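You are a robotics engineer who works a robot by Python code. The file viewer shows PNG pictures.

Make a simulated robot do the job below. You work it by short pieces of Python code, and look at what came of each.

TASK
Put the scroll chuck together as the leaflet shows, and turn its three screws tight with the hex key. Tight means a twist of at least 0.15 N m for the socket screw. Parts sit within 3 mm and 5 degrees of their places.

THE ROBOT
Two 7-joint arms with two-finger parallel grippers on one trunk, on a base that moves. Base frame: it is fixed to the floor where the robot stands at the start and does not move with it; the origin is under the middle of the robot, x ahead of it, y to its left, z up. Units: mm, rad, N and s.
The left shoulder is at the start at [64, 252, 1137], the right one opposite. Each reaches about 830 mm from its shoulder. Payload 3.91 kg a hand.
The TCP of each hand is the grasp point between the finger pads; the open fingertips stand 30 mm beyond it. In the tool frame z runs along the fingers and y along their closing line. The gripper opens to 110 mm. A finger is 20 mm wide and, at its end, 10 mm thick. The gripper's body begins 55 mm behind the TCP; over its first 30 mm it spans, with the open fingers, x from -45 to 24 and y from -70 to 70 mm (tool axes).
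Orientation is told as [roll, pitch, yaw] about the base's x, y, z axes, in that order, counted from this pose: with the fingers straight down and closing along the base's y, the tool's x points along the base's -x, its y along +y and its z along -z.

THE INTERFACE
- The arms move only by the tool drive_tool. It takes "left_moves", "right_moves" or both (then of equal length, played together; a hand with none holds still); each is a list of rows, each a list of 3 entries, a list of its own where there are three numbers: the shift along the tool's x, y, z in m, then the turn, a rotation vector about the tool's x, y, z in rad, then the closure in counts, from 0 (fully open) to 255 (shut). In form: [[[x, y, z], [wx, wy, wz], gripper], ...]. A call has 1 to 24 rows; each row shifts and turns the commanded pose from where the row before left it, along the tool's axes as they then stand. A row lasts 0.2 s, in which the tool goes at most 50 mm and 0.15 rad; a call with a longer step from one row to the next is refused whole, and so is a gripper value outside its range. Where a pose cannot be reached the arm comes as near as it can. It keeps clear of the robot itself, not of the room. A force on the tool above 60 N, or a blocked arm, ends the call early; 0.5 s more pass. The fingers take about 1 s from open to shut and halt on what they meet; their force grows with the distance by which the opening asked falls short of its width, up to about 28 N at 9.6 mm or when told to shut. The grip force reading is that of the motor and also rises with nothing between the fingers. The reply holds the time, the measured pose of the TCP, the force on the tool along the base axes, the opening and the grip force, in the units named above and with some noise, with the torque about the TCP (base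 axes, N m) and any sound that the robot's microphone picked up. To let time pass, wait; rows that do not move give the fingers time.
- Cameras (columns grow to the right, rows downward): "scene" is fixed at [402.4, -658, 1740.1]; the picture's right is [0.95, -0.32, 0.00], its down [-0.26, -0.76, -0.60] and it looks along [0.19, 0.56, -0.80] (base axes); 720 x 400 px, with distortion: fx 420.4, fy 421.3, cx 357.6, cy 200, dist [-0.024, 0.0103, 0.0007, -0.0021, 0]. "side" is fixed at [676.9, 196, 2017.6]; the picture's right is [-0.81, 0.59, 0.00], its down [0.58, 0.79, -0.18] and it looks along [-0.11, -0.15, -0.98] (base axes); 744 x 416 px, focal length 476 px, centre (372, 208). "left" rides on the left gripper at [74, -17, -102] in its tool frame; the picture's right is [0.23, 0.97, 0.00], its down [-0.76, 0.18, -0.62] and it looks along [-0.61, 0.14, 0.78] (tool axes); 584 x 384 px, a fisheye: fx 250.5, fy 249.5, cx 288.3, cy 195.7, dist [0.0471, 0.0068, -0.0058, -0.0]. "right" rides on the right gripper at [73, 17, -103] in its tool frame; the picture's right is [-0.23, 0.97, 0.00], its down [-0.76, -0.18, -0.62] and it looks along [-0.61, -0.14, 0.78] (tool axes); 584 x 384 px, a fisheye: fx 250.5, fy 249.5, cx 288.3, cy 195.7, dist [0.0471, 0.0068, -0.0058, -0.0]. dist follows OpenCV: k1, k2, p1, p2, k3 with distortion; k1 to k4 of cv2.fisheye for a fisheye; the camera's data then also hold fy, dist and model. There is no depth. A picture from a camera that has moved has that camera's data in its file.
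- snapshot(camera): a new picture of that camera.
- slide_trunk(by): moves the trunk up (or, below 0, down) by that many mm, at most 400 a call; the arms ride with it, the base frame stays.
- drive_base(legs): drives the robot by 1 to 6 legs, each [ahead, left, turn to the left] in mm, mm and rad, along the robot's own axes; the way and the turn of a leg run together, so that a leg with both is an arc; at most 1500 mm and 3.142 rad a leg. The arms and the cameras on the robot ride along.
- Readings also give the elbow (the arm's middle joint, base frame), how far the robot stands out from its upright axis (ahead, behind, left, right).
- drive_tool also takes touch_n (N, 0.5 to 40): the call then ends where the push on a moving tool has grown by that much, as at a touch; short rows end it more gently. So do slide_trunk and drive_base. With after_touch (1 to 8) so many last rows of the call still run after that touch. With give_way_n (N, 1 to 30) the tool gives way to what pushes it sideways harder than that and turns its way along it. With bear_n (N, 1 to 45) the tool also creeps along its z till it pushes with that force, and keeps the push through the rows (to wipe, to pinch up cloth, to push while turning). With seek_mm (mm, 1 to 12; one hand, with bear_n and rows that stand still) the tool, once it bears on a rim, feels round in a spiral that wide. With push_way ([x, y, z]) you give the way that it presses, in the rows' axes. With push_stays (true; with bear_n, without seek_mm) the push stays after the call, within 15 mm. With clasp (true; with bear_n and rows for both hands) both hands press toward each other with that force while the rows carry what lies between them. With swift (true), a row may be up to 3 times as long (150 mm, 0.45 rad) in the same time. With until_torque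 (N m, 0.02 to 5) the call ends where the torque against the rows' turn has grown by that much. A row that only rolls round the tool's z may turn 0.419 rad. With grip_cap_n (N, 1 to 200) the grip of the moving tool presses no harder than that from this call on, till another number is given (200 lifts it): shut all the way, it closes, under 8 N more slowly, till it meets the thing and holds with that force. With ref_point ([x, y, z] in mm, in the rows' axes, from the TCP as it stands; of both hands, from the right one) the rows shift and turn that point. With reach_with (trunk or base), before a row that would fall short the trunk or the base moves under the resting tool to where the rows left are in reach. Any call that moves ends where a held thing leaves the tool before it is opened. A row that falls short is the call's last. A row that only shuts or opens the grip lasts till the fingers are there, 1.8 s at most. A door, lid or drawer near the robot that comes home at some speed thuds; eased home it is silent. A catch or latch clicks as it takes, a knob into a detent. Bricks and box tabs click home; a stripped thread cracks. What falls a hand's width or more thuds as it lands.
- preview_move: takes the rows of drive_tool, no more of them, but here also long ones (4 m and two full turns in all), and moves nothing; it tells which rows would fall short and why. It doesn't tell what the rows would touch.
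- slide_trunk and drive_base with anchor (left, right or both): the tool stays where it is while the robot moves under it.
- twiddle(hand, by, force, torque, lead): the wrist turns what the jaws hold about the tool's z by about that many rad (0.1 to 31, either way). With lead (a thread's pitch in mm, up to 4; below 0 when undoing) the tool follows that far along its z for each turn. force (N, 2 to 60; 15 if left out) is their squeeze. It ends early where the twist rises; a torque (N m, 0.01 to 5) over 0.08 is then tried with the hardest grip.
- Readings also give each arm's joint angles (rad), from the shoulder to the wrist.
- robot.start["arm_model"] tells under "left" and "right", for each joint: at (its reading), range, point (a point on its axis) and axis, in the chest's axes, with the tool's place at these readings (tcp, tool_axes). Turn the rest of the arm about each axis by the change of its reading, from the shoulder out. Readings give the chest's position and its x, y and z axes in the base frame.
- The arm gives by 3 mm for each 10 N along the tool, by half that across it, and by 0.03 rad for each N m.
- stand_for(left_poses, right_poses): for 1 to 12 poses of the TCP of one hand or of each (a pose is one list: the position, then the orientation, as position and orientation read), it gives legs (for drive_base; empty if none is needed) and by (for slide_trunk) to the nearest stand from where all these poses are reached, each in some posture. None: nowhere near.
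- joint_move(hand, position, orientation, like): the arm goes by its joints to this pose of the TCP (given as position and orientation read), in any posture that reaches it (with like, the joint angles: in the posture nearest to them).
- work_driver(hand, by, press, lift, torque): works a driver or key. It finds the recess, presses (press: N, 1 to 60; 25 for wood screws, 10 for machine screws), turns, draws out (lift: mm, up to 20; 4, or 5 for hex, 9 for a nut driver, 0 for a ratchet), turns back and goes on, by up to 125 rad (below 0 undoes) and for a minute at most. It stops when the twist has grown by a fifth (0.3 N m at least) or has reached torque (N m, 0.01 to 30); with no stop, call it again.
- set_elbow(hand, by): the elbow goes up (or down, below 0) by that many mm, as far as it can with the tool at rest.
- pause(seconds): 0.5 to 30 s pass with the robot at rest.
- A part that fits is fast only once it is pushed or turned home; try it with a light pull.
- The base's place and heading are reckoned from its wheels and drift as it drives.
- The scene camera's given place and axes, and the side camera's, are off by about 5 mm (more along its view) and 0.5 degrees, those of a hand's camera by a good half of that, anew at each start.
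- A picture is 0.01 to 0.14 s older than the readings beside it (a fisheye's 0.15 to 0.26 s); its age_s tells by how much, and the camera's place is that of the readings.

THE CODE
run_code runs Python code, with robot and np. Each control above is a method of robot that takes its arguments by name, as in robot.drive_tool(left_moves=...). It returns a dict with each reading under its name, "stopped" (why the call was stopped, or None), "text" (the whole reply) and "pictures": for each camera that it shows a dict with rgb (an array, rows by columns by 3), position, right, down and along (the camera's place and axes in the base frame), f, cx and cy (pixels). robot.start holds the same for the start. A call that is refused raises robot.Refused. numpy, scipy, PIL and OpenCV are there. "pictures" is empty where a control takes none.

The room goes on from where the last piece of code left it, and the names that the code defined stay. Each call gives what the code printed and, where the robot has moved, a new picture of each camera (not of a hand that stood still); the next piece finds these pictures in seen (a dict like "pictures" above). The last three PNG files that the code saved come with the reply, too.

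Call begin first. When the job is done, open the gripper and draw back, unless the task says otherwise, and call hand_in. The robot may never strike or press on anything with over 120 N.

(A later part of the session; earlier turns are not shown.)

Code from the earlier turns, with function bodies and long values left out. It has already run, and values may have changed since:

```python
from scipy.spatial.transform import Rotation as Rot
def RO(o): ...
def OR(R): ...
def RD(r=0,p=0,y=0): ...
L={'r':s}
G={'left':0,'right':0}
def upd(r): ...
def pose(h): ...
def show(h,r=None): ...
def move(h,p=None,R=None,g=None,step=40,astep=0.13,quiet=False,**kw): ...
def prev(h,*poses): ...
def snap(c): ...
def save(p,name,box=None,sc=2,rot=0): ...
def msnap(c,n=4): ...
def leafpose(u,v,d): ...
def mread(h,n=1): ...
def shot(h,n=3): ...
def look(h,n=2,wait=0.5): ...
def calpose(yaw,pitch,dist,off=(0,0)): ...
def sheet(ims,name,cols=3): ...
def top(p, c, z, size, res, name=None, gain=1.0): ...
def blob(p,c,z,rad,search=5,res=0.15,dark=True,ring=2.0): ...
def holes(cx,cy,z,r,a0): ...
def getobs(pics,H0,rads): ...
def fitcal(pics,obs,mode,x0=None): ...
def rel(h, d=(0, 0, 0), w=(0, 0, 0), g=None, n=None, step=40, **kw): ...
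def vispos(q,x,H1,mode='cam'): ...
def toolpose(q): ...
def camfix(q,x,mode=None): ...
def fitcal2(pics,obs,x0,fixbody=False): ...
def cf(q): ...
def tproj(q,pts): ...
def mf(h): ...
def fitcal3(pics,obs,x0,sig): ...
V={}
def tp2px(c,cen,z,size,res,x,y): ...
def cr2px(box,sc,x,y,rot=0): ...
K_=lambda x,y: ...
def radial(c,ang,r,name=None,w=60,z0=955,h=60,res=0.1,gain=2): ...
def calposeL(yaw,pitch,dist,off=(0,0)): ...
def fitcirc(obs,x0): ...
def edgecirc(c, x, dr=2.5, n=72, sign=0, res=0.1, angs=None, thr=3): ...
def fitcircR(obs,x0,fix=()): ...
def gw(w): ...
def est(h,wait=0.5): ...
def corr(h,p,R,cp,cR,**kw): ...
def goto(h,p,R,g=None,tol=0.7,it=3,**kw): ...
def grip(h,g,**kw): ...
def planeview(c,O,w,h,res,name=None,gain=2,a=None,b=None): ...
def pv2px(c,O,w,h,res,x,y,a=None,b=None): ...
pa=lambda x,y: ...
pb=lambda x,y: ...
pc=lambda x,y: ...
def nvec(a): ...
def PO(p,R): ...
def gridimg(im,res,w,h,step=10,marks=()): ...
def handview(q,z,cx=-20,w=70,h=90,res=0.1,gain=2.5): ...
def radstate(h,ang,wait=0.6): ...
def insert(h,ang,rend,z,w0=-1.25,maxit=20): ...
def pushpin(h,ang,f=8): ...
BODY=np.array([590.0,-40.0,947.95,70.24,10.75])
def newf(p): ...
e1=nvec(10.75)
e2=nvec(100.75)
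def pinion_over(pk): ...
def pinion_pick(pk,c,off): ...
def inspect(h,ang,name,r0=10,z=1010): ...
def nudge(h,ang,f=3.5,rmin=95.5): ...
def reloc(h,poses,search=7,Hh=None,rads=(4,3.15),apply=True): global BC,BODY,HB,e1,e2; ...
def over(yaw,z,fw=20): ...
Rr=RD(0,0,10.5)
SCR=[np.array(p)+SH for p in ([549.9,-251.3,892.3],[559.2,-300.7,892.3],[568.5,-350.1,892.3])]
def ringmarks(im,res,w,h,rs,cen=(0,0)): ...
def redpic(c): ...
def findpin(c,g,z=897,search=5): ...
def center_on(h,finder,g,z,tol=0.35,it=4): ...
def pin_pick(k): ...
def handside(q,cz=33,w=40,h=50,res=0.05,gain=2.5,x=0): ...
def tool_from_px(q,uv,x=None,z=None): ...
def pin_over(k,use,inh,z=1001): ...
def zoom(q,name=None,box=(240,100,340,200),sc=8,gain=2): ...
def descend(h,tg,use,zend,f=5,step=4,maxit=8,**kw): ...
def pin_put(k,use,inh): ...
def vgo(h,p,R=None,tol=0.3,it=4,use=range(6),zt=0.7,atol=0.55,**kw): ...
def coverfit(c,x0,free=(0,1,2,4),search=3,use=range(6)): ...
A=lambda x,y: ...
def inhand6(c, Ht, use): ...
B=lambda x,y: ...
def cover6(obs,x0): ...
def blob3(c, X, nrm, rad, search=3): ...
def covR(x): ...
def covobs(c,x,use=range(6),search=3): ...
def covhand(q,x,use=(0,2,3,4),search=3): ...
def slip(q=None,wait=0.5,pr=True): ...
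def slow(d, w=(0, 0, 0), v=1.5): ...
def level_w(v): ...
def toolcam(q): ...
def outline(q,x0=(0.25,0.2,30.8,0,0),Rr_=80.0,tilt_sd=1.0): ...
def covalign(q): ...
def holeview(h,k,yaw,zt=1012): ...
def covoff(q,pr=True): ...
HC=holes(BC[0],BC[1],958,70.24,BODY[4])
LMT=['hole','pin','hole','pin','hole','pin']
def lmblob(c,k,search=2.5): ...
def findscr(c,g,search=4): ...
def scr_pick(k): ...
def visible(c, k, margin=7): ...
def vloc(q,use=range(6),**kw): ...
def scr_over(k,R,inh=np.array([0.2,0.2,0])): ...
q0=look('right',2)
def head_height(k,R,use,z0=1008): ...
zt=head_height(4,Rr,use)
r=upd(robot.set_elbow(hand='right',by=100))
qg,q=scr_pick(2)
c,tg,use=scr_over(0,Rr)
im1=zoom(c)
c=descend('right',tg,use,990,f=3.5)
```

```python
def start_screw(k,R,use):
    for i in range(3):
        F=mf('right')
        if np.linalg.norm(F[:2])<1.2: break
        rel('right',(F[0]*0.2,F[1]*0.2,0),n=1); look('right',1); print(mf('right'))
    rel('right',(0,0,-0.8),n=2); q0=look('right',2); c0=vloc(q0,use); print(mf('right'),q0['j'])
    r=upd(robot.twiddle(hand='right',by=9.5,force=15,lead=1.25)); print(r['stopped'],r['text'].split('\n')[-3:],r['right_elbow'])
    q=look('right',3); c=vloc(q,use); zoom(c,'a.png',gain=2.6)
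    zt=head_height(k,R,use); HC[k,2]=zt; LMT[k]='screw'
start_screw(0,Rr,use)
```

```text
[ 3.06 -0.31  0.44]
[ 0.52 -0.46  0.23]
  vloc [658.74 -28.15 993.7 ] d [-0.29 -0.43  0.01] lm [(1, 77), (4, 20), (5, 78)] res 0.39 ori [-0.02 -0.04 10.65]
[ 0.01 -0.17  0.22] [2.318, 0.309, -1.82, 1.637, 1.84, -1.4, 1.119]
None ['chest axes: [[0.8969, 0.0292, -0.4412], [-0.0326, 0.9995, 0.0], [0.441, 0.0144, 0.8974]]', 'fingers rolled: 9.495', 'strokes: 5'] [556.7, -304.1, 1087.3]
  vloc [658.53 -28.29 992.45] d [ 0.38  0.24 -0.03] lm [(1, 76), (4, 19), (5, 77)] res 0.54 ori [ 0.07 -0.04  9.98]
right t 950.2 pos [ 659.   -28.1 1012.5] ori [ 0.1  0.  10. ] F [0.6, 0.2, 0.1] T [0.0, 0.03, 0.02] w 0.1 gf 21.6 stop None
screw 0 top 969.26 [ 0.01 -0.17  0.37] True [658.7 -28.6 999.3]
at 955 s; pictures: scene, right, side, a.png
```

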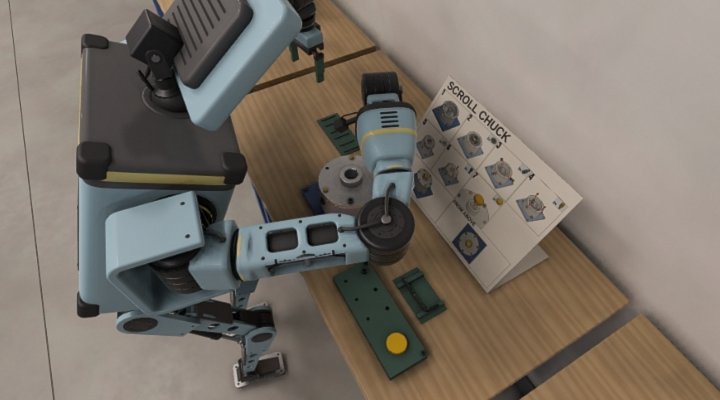

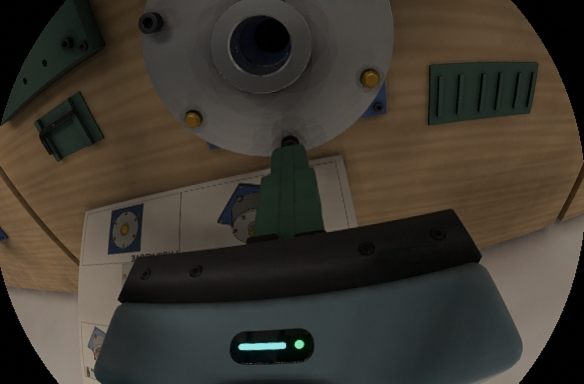

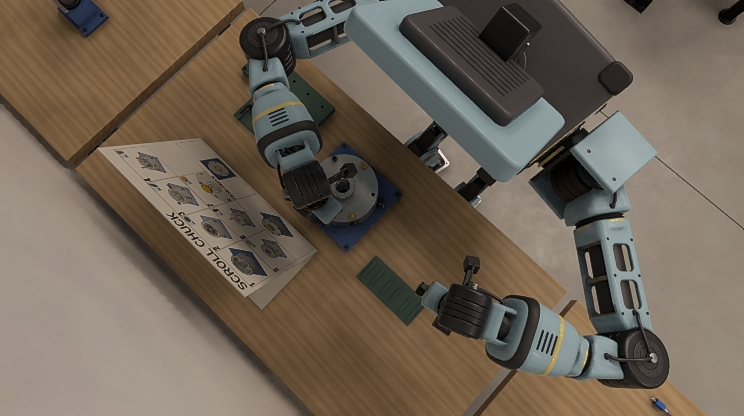

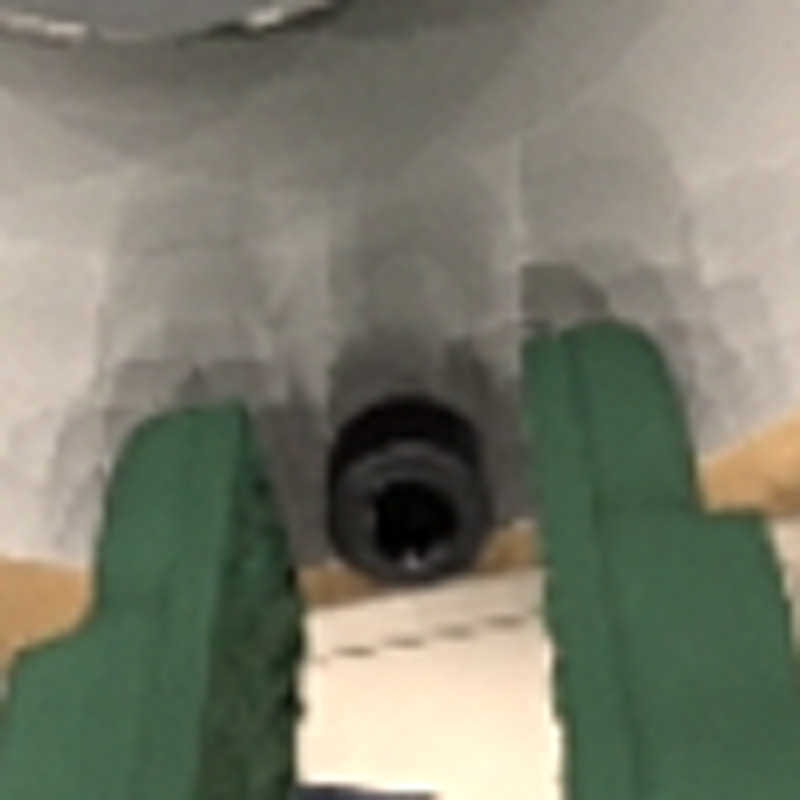

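```python
rel('right',(0,0,25),n=2)
r=upd(robot.set_elbow(hand='right',by=80)); print(r['right_elbow'])
R9=RD(0,0,100.5)
move('right',[565,-220,1035],R9,g=gw(26),quiet=True); move('right',SCR[0]+[0,0,55],R9)
c,X=center_on('right',findscr,SCR[0],932,tol=1.0,it=1)
qg,q=scr_pick(0)
prev('right',([570,-120,1040],RD(0,0,60)),(HC[2]+[0,0,82],RD(0,0,60)),(HC[2]+[0,0,35],RD(0,0,60)),(HC[2]+[0,0,35],RD(0,0,160)),(HC[2]+[0,0,35],RD(0,0,10)),(HC[2]+[0,0,35],RD(0,0,-40)))
sheet([zoom(qg,gain=2.8),zoom(q,gain=2.8)],'a.png',2)
```

```text
[545.6, -315.6, 1246.4]
right t 961.8 pos [ 552.5 -252.6  949.2] ori [ -0.2  -0.3 100.2] F [0.5, 0.3, 0.3] T [0.01, 0.01, 0.04] w 25.9 gf 0.2 stop None
   off [ -1.29   1.04 -17.33] 12
   off [ 2.19 -0.83  0.16] 8
   off [  2.05  -0.93 -12.89] 9
   off [-1.81 -0.81  0.6 ] 11
   off [ 0.09  0.22 -0.75] 10
tray touch 915.34651991481 True
  off [  0.64   1.83 -23.  ] [ 0.22 -0.35 -0.13]
  off [ -0.03  -0.01 -24.16] [0.04 0.16 0.22]
right t 973.1 pos [ 552.2 -251.4  917.5] ori [ -0.1  -0.2 100.1] F [0.0, 0.2, 0.9] T [-0.03, 0.02, -0.04] w 11.9 gf 28.1 stop None
in hand [-1.675  2.433 24.158] [ 551.702 -250.766  917.357] [ -0.167  -0.26  100.137] [-0.17 -0.22  0.23]
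right t 975.6 pos [ 550.8 -251.8  926.6] ori [ -0.2  -0.2 100.1] F [0.6, -0.2, -0.5] T [0.0, 0.03, -0.01] w 11.9 gf 28.1 stop None
right t 979.0 pos [ 552.7 -252.4 1035.5] ori [ -0.1  -0.2 100.1] F [0.3, 0.1, 0.6] T [-0.01, -0.01, 0.01] w 11.9 gf 28.0 stop None
every row is in reach
at 979 s; pictures: scene, right, side, a.png
```

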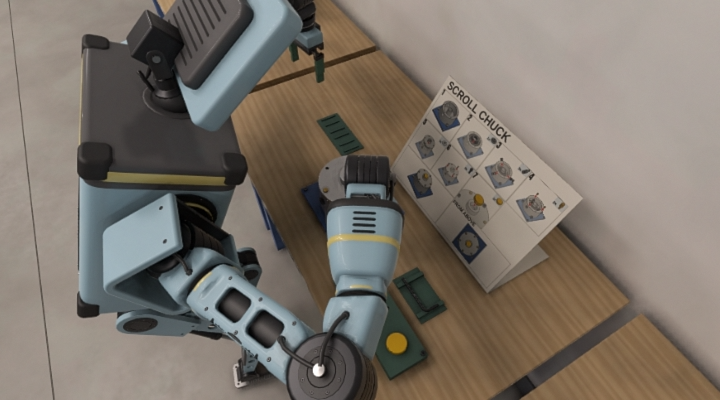

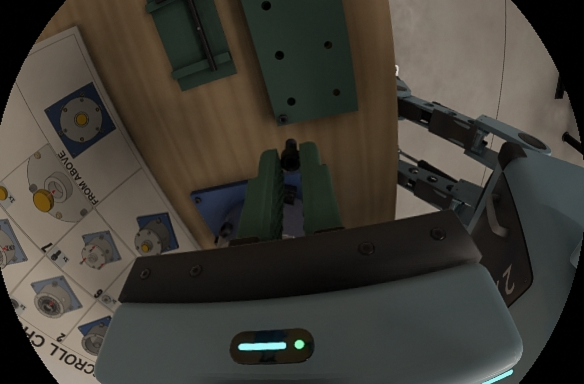

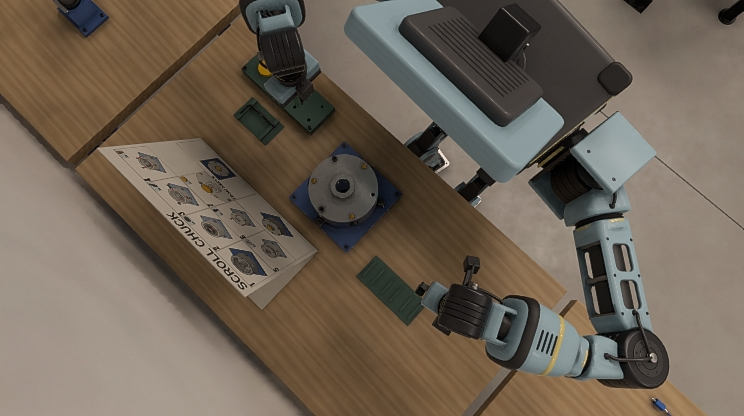

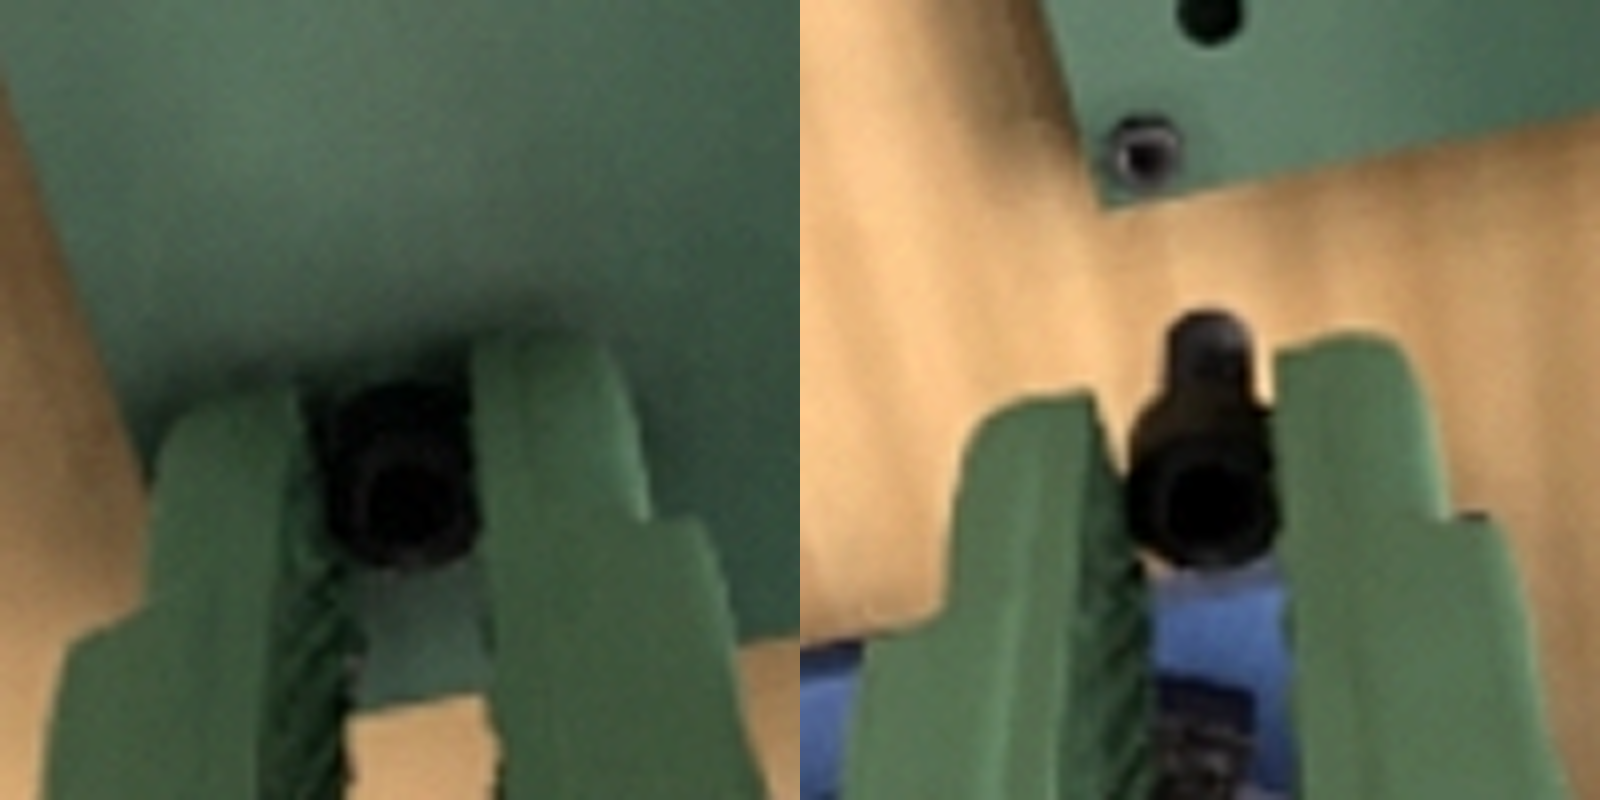

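```python
R6=RD(0,0,60)
move('right',[570,-120,1042],R6,quiet=True)
c,tg,use=scr_over(2,R6,np.array([0.4,0.2,0])); print(tg); im1=zoom(c)
c=descend('right',tg,use,990,f=3.5); sheet([im1,zoom(c)],'b.png',2)
if c['cp'][2]<997.5: start_screw(2,R6,use)
```

```text
vloc [ 545.04   11.98 1016.38] d [ 0.01 -0.67 -0.2 ] lm [(0, 20), (3, 65), (4, 21), (5, 75)] res 0.38 ori [-0.11  0.16 59.75]
  vloc [ 545.47   12.9  1015.97] d [-0.37  0.59  0.09] lm [(3, 61), (4, 20), (5, 75)] res 0.43 ori [-0.12  0.16 59.77]
  vloc [ 544.23   12.24 1014.96] d [-0.04  0.03  0.36] lm [(3, 60), (4, 19), (5, 73)] res 0.51 ori [-0.12  0.12 59.72]
  vloc [ 544.23   12.27 1014.98] d [-0.04  0.01  0.37] lm [(3, 63), (4, 20), (5, 76)] res 0.47 ori [-0.12  0.12 59.72]
  vloc [ 545.96   12.54 1010.14] d [-0.08  0.23 -0.35] lm [(0, 22), (3, 63), (4, 20), (5, 76)] res 1.74 ori [-0.08  0.22 59.73]
  vloc [ 543.94   13.35 1011.22] d [ 0.01  0.34 -0.04] lm [(3, 62), (4, 20), (5, 79)] res 0.4 ori [-0.07  0.18 59.79]
  vloc [ 543.87   12.35 1010.76] d [0.35 0.13 0.68] lm [(3, 67), (4, 22), (5, 77)] res 0.57 ori [-0.11  0.16 59.67]
  vloc [ 544.24   13.31 1010.68] d [-0.81  0.35  0.37] lm [(3, 67), (4, 23), (5, 81)] res 0.43 ori [-0.05  0.25 59.74]
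[ 544.629   12.924 1011.   ]
  vloc [ 544.26   13.27 1010.74] d [-0.8   0.37  0.42] lm [(3, 64), (4, 22), (5, 79)] res 0.42 ori [-0.05  0.24 59.73]
  vloc [ 545.82   12.77 1006.89] d [-0.69  0.2  -0.11] lm [(3, 60), (4, 20), (5, 73)] res 0.53 ori [-0.11  0.12 59.73]
     F [-0.2  -0.1  -0.29] 
  vloc [ 544.35   13.29 1002.54] d [ 0.09  0.41 -0.64] lm [(0, 19), (3, 59), (4, 19), (5, 73)] res 0.44 ori [-0.12  0.24 59.74]
     F [-0.13 -0.02 -0.27] 
  vloc [544.57  12.75 997.98] d [ 0.62 -0.44  0.4 ] lm [(0, 21), (3, 68), (4, 22), (5, 78)] res 0.51 ori [-0.11  0.16 59.63]
     F [ 0.36  0.28 -0.23] 
  vloc [545.1   13.41 994.61] d [ 0.15  0.43 -0.17] lm [(3, 63), (4, 21), (5, 75)] res 0.55 ori [-0.21  0.27 59.67]
     F [ 0.22 -0.48  3.01] 
  vloc [545.09  13.3  994.48] d [ 0.18  0.39 -0.32] lm [(0, 21), (3, 63), (4, 21), (5, 75)] res 0.62 ori [-0.22  0.16 59.66]
     F [ 1.18  1.61 -0.1 ] STOP
[ 0.55  0.78 -0.18]
  vloc [545.13  13.38 994.69] d [ 0.18  0.41 -0.07] lm [(3, 64), (4, 21), (5, 76)] res 0.53 ori [-0.15  0.27 59.67]
[ 0.17  0.49 -0.15] [2.351, 0.244, -1.717, 1.948, 1.826, -1.405, 0.649]
None ['chest axes: [[0.8895, 0.029, -0.4559], [-0.0326, 0.9995, 0.0], [0.4557, 0.0149, 0.89]]', 'fingers rolled: 9.495', 'strokes: 5'] [567.2, -291.7, 1143.4]
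  vloc [544.69  13.13 989.78] d [-0.25  0.33 -0.17] lm [(3, 62), (4, 21), (5, 78)] res 0.6 ori [-0.38  0.03 62.47]
right t 1039.3 pos [ 544.9   13.7 1010.9] ori [-0.4  0.1 62.5] F [0.2, 0.6, -0.4] T [0.03, 0.06, -0.01] w 0.0 gf 20.1 stop None
screw 2 top 969.21 [ 0.16 -0.29 -0.1 ] True [544.1  12.2 999.2]
at 1044 s; pictures: scene, right, side, b.png, a.png
```

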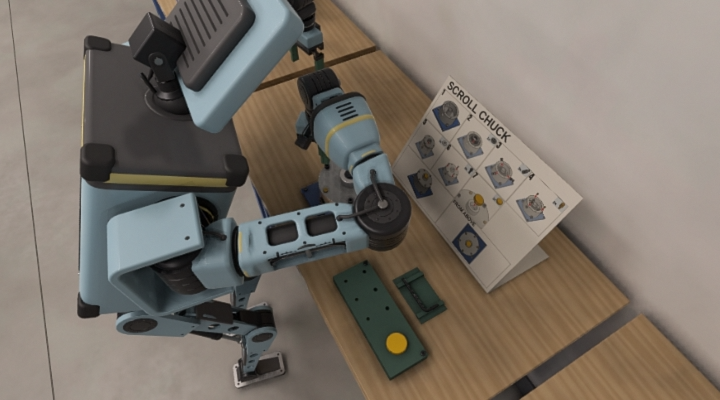

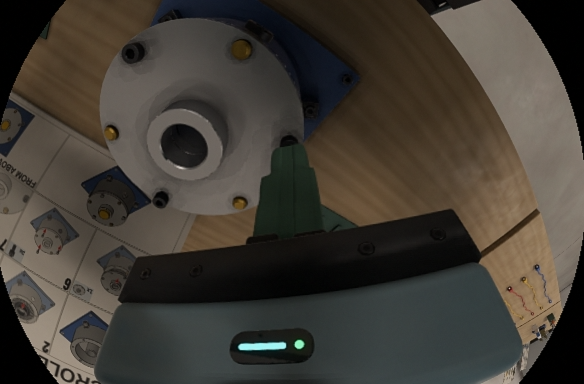

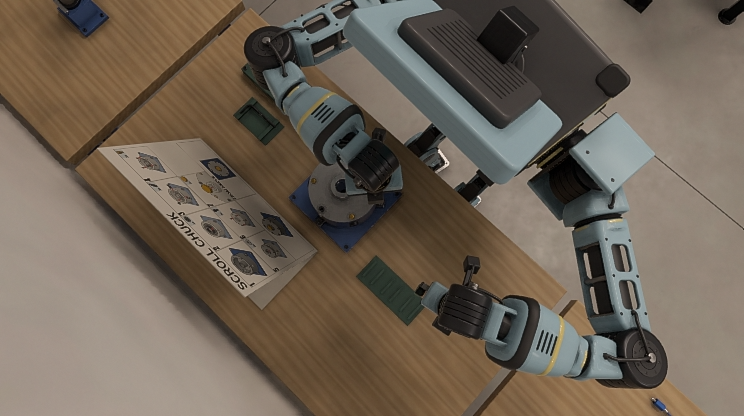

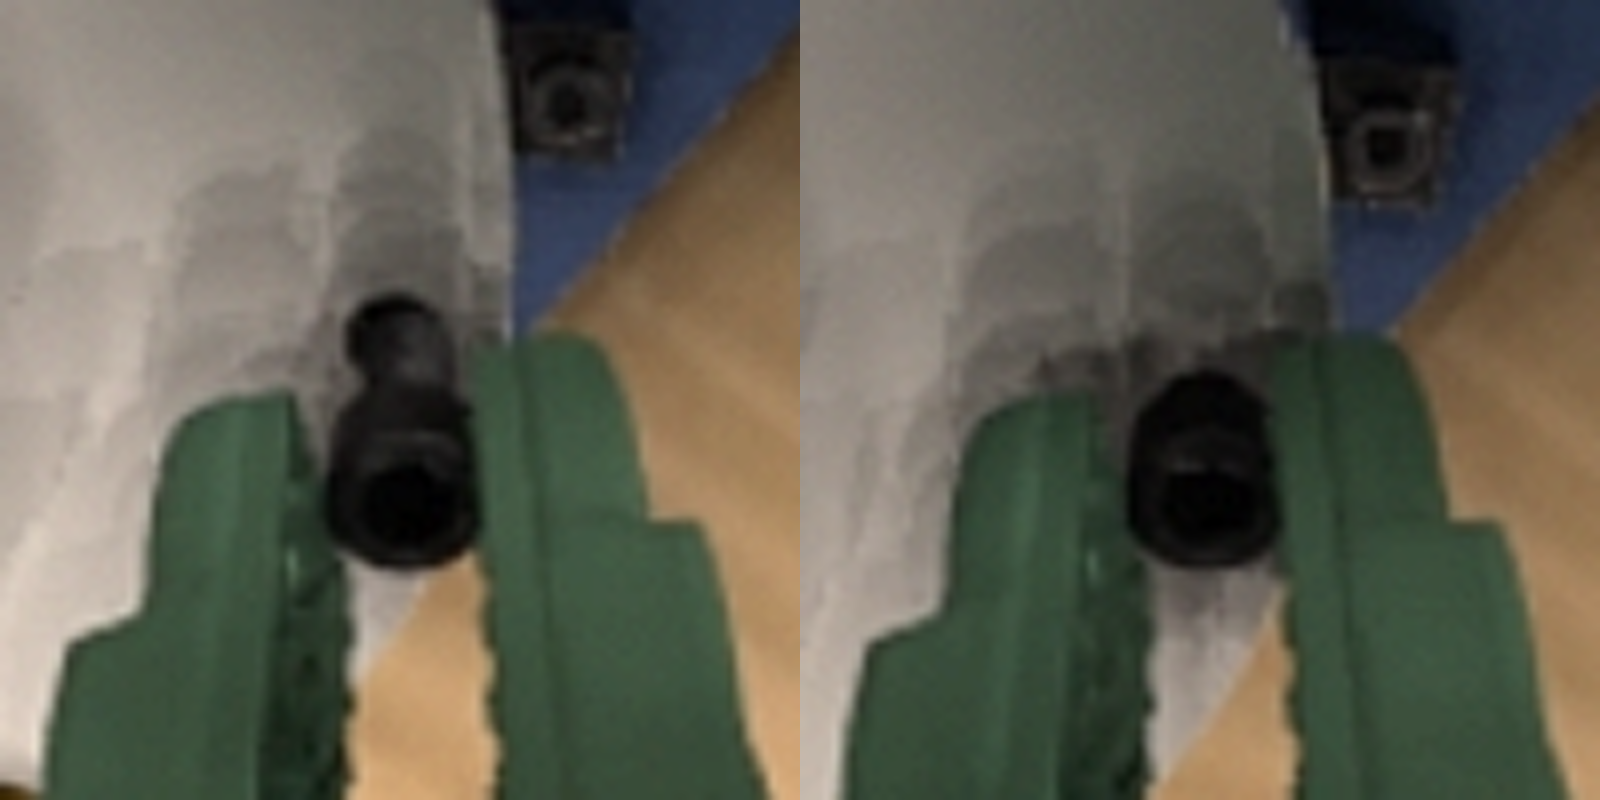

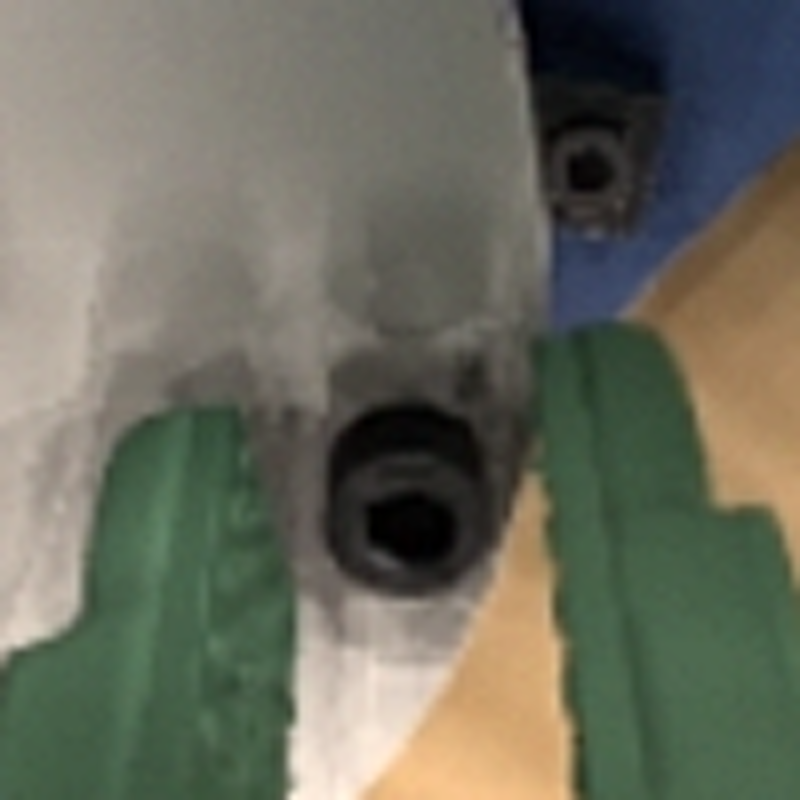

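```python
rel('right',(0,0,25),n=2)
r=upd(robot.set_elbow(hand='right',by=60)); print(r['right_elbow'])
KT=np.array([631,-290,873.]); kd=-e2
Rk=RD(0,0,BODY[4]-90); KG=KT+kd*25
move('right',[600,-200,1040],RD(0,0,0),g=gw(30),quiet=True)
Rx=lambda d: Rot.from_euler('x',d,degrees=True).as_matrix()
HO=np.array([600,-20,1130.])   # key tip at the hand-over
RhR=Rx(45)@RD(0,0,90); RhL=Rx(-45)@RD(0,0,0)
zL=RhL[:,2]
pR=HO-zL*25-RhR[:,2]*23; pL=HO-zL*73
print(pR,pL,RhR,RhL)
prev('right',(KG+[0,0,120],Rk),(KG+[0,0,23],Rk),(KG+[0,0,170],Rk),([620,-200,1100],RD(0,0,10)),([610,-120,1130],Rx(20)@RD(0,0,90)),(pR,RhR))
prev('left',(pL-zL*100,RhL),(pL,RhL))
move('right',KG+[0,0,120],Rk); print(L['r']['right_joint angles'])
move('right',KG+kd*15+[0,0,60],Rk); V['k2']=look('right',5)
planeview(cf(V['k2']),KT+kd*45+e1*12,130,80,0.1,'a.png',2.8)
```

```text
[550.9, -299.3, 1229.0]
[ 600.     -18.586 1163.941] [ 600.      31.619 1181.619] [[-0.    -1.     0.   ]
 [-0.707  0.     0.707]
 [-0.707  0.    -0.707]] [[-1.     0.     0.   ]
 [ 0.     0.707 -0.707]
 [ 0.    -0.707 -0.707]]
every row is in reach
every row is in reach
right t 1051.4 pos [ 635.6 -318.9  989.8] ori [ -0.1   0.1 -79.5] F [-0.5, 0.4, -0.3] T [0.01, 0.0, 0.02] w 30.1 gf 0.1 stop None
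[2.306, 1.115, -1.785, 1.95, 1.696, -1.557, 2.243]
right t 1052.3 pos [ 638.9 -328.   933.2] ori [  0.2  -0.1 -79.4] F [-0.9, 0.0, 0.3] T [-0.01, -0.03, -0.02] w 30.1 gf 0.0 stop None
at 1053 s; pictures: scene, right, side, a.png
```

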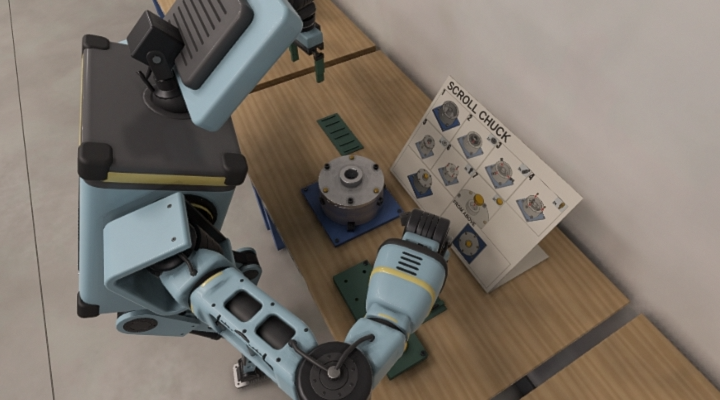

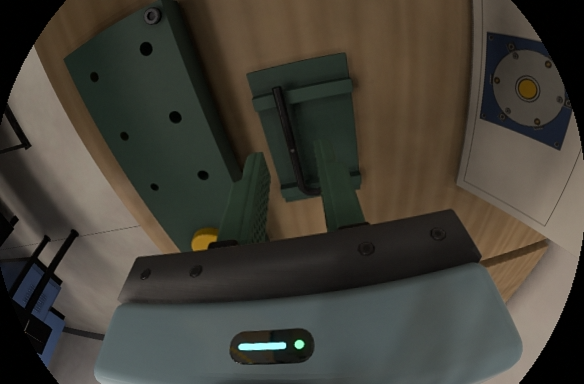

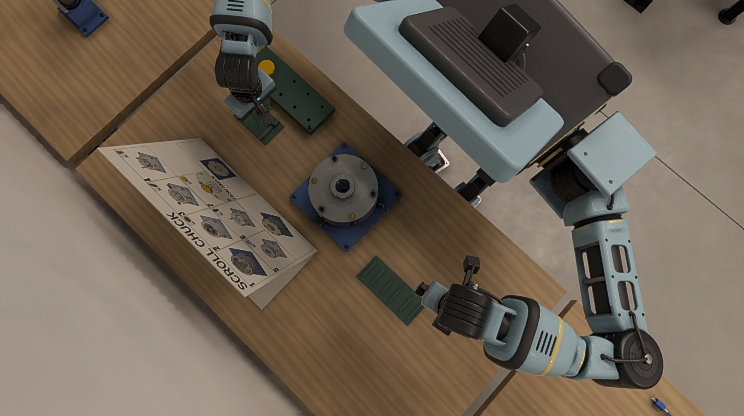

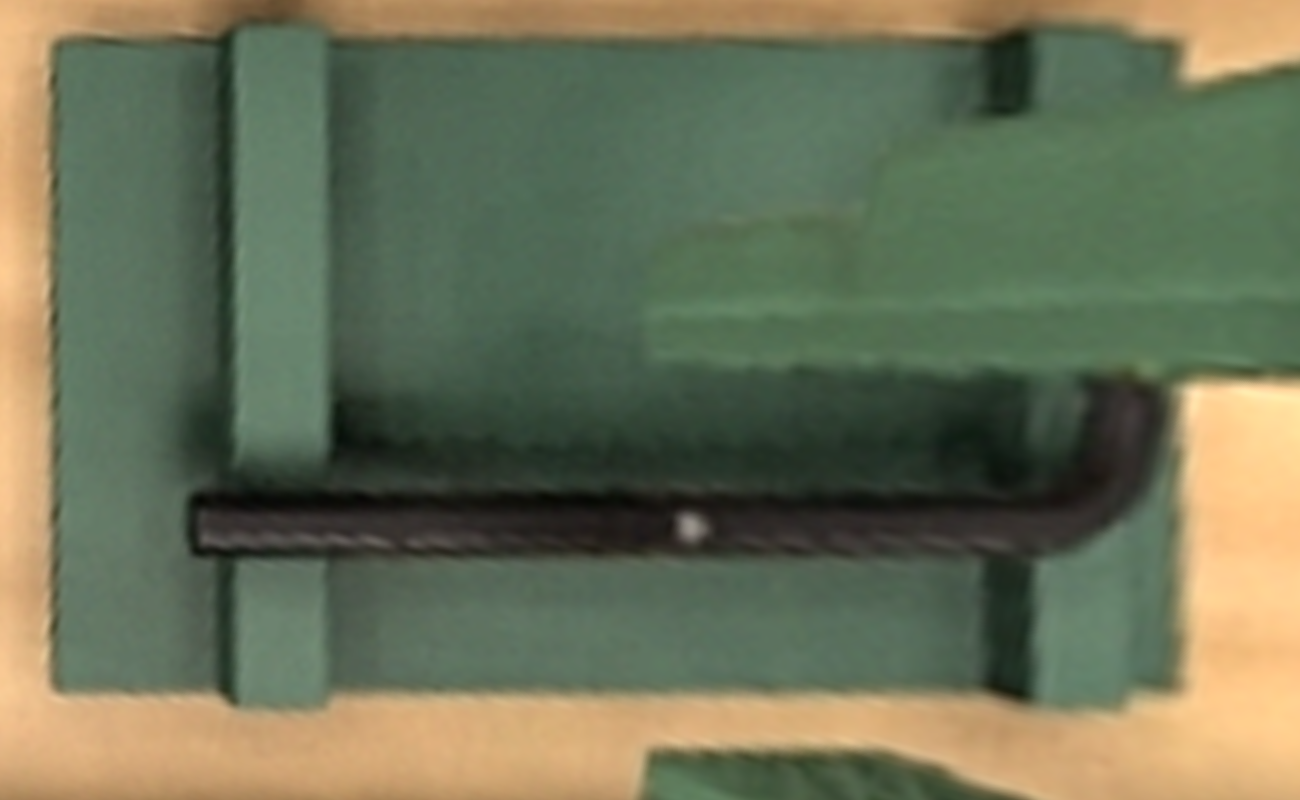

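```python
KT=KT-kd*0.8-e1*0.6; KG=KT+kd*26.5
G['right']=gw(20)
q=goto('right',KG+[0,0,36],Rk,step=8,it=2,tol=0.8)
c=cf(q); d=KG-c['cp']; 
r=rel('right',(d[0],d[1],-20),n=16,touch_n=3); q=look('right',3); c=cf(q); print(c['cp'],c['cp']-KG,bool(r['stopped']))
KZ0=c['cp'][2]
planeview(c,KT+kd*45+e1*12,130,80,0.1,'a.png',2.8);
```

```text
right at [ 635.3 -315.5  909.6] [  0.2  -0.2 -79.4] F [-0.01 -0.16 -0.11] w 20.1
[ 633.2   -315.199  893.52 ] [-1.881  0.182 20.52 ] True
at 1061 s; pictures: scene, right, side, a.png
```

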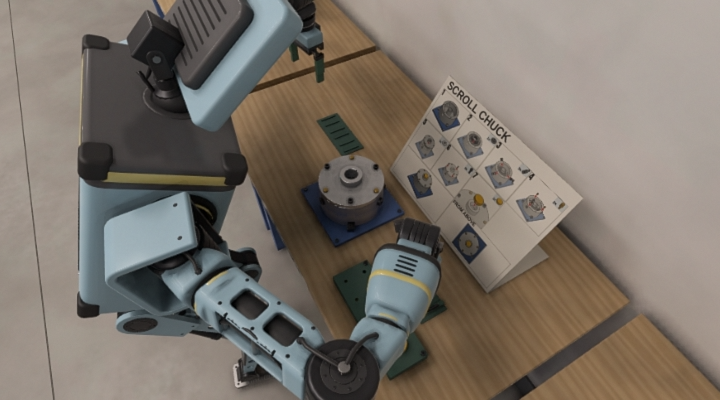

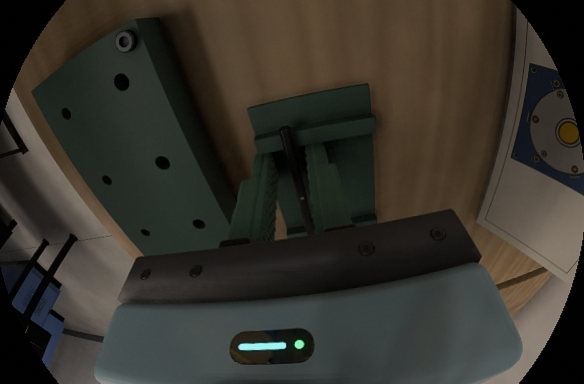

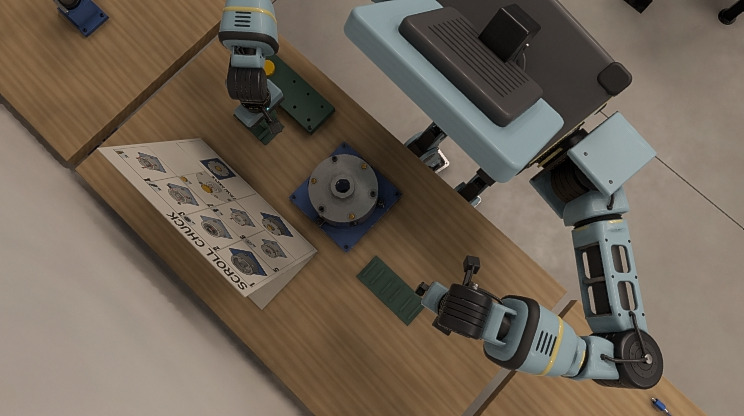

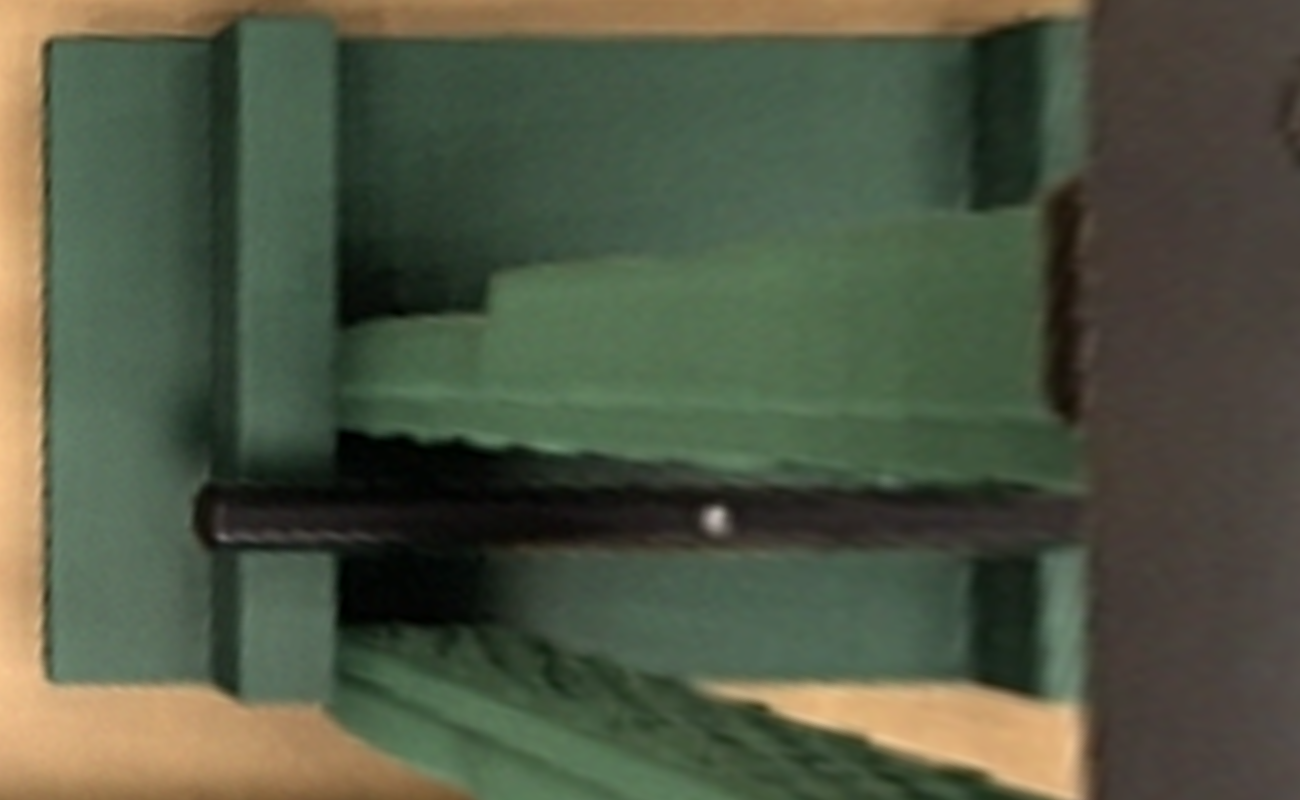

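```python
rel('right',e1*1.9+[0,0,2],n=2); q=look('right',2); c=cf(q); print(c['cp']-KG)
grip('right',255); qg=look('right',4); cg=cf(qg); print(cg['cp'],cg['cp']-KG,np.degrees(OR(cg['cR'])),mf('right'))
KPICK=(cg['cp'].copy(),cg['cR'].copy())
rel('right',(0,0,20),n=6); rel('right',(0,0,100),n=5); q=look('right',4); show('right')
zk=cg['cp'][2]-873
def keyview(q,z):
    c=cf(q); R=c['cR']; return planeview(c,c['cp']+R@[-15,0,z],110,50,0.1,None,2.5,a=-R[:,0],b=-R[:,1])
sheet([keyview(qg,zk),keyview(q,zk)],'a.png',1)
```

```text
[ 0.597  0.298 22.597]
right t 1062.4 pos [ 636.  -315.4  895.4] ori [  0.2  -0.3 -79.9] F [-0.9, 1.6, 0.0] T [-0.04, 0.03, 0.02] w 5.8 gf 28.2 stop None
[ 636.537 -315.835  895.561] [ 1.456 -0.454 22.561] [  0.168  -0.267 -79.943] [ 0.22 -0.15 -0.01]
right t 1066.5 pos [ 634.9 -316.3 1016.3] ori [  0.2  -0.3 -79.9] F [0.1, 0.0, -0.3] T [-0.04, 0.02, -0.02] w 5.8 gf 27.9 stop None
at 1066 s; pictures: scene, right, side, a.png
```

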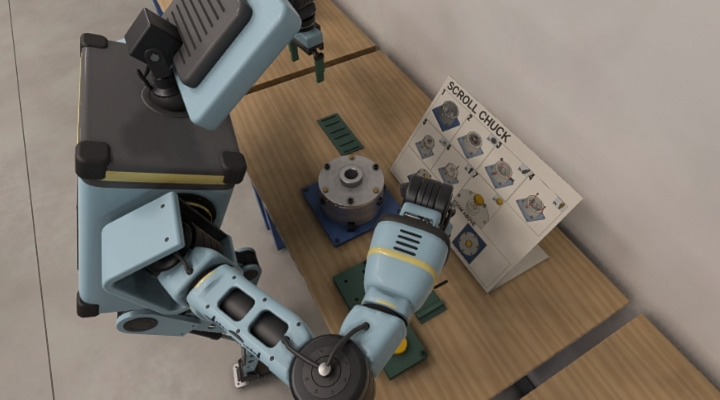

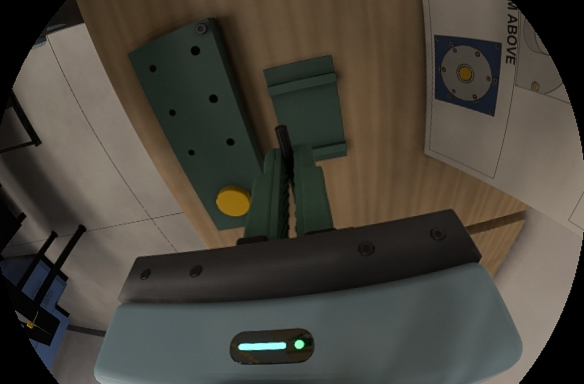

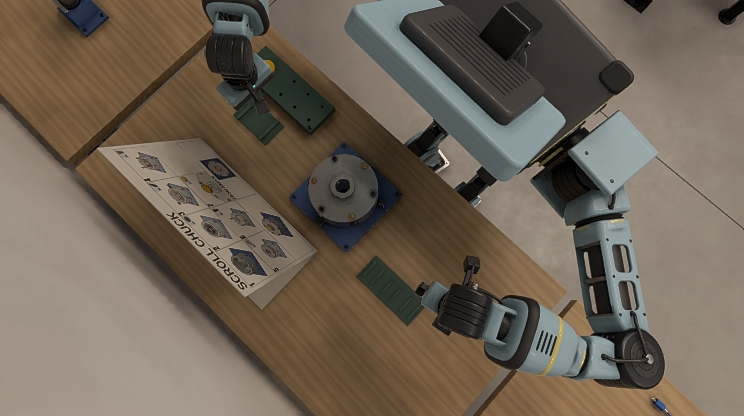

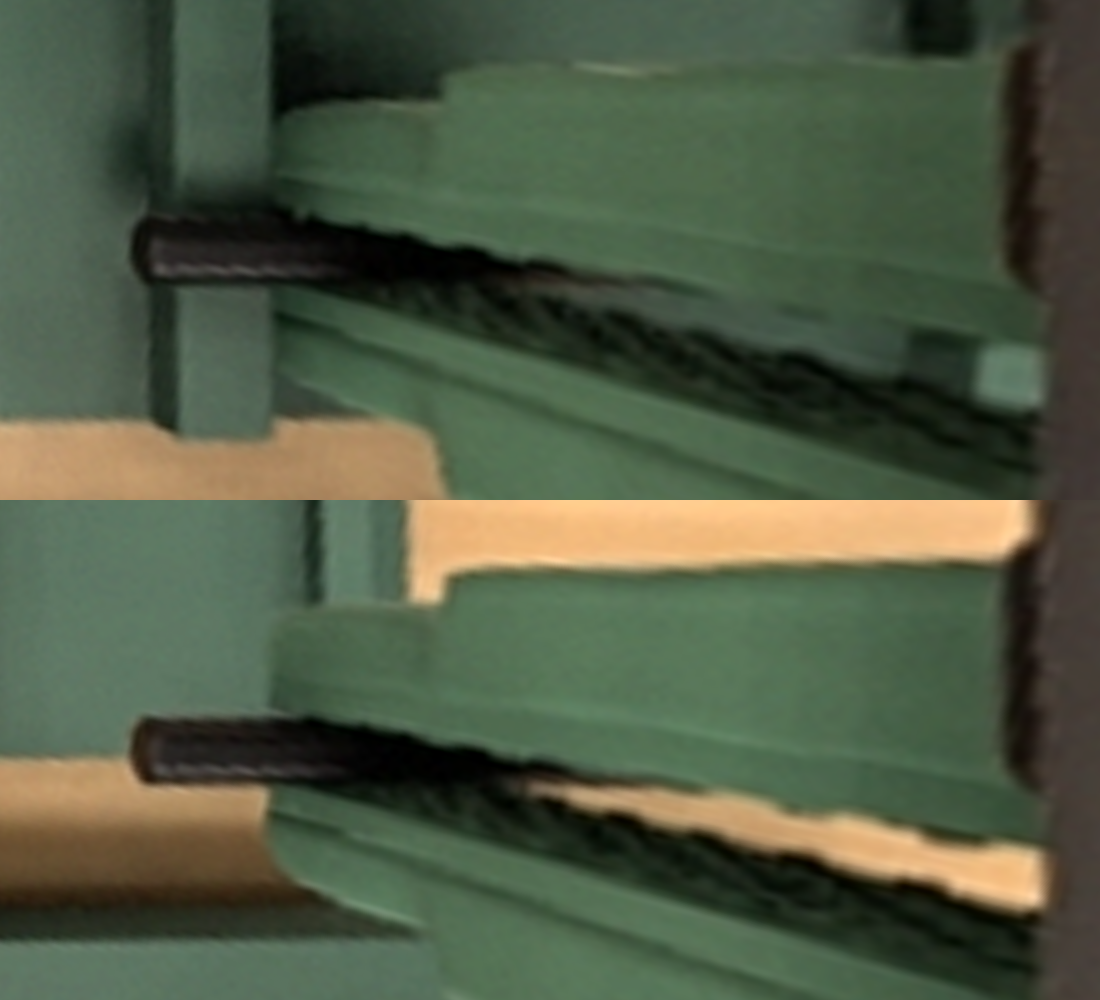

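```python
KTIP_R=np.array([25.7,0,22.5])
pR=HO-RhR@KTIP_R
move('right',[625,-280,1060],RD(0,0,-50),step=25,quiet=True)
move('right',[620,-200,1100],RD(0,0,10),step=25,quiet=True)
move('right',[610,-120,1130],Rx(20)@RD(0,0,90),step=25,quiet=True)
qR=goto('right',pR,RhR,step=25,it=1,tol=1.5); print(qR['j'],L['r']['right_elbow'])
prev('left',(pL-zL*130,RhL),(pL-zL*70,RhL),(pL,RhL))
move('left',pL-zL*130,RhL,g=gw(24)); move('left',pL-zL*70,RhL,step=15)
qL=look('left',4); qR=look('right',4); print(qL['j'])
save(qL,'a.png',(190,60,400,240),5)
```

```text
right at [ 600.2  -18.9 1163.5] [ -0.2 -45.   89.8] F [-0.74  0.04 -0.22] w 5.8
[2.145, 0.665, -1.19, 1.948, 1.967, -1.176, -0.187] [515.3, -424.4, 1176.8]
every row is in reach
left t 1078.4 pos [ 602.6  119.4 1272.3] ori [-44.9   0.2   0.2] F [-0.5, -1.1, 0.0] T [0.01, -0.02, 0.0] w 24.5 gf 0.1 stop None
left t 1079.7 pos [ 599.    83.3 1230.7] ori [-44.9  -0.3  -0.2] F [0.4, -0.1, -0.9] T [-0.04, -0.02, -0.01] w 24.5 gf 0.1 stop None
[2.19, 0.667, -1.045, 1.803, -1.026, 1.384, -1.874]
at 1081 s; pictures: scene, right, left, side, a.png
```

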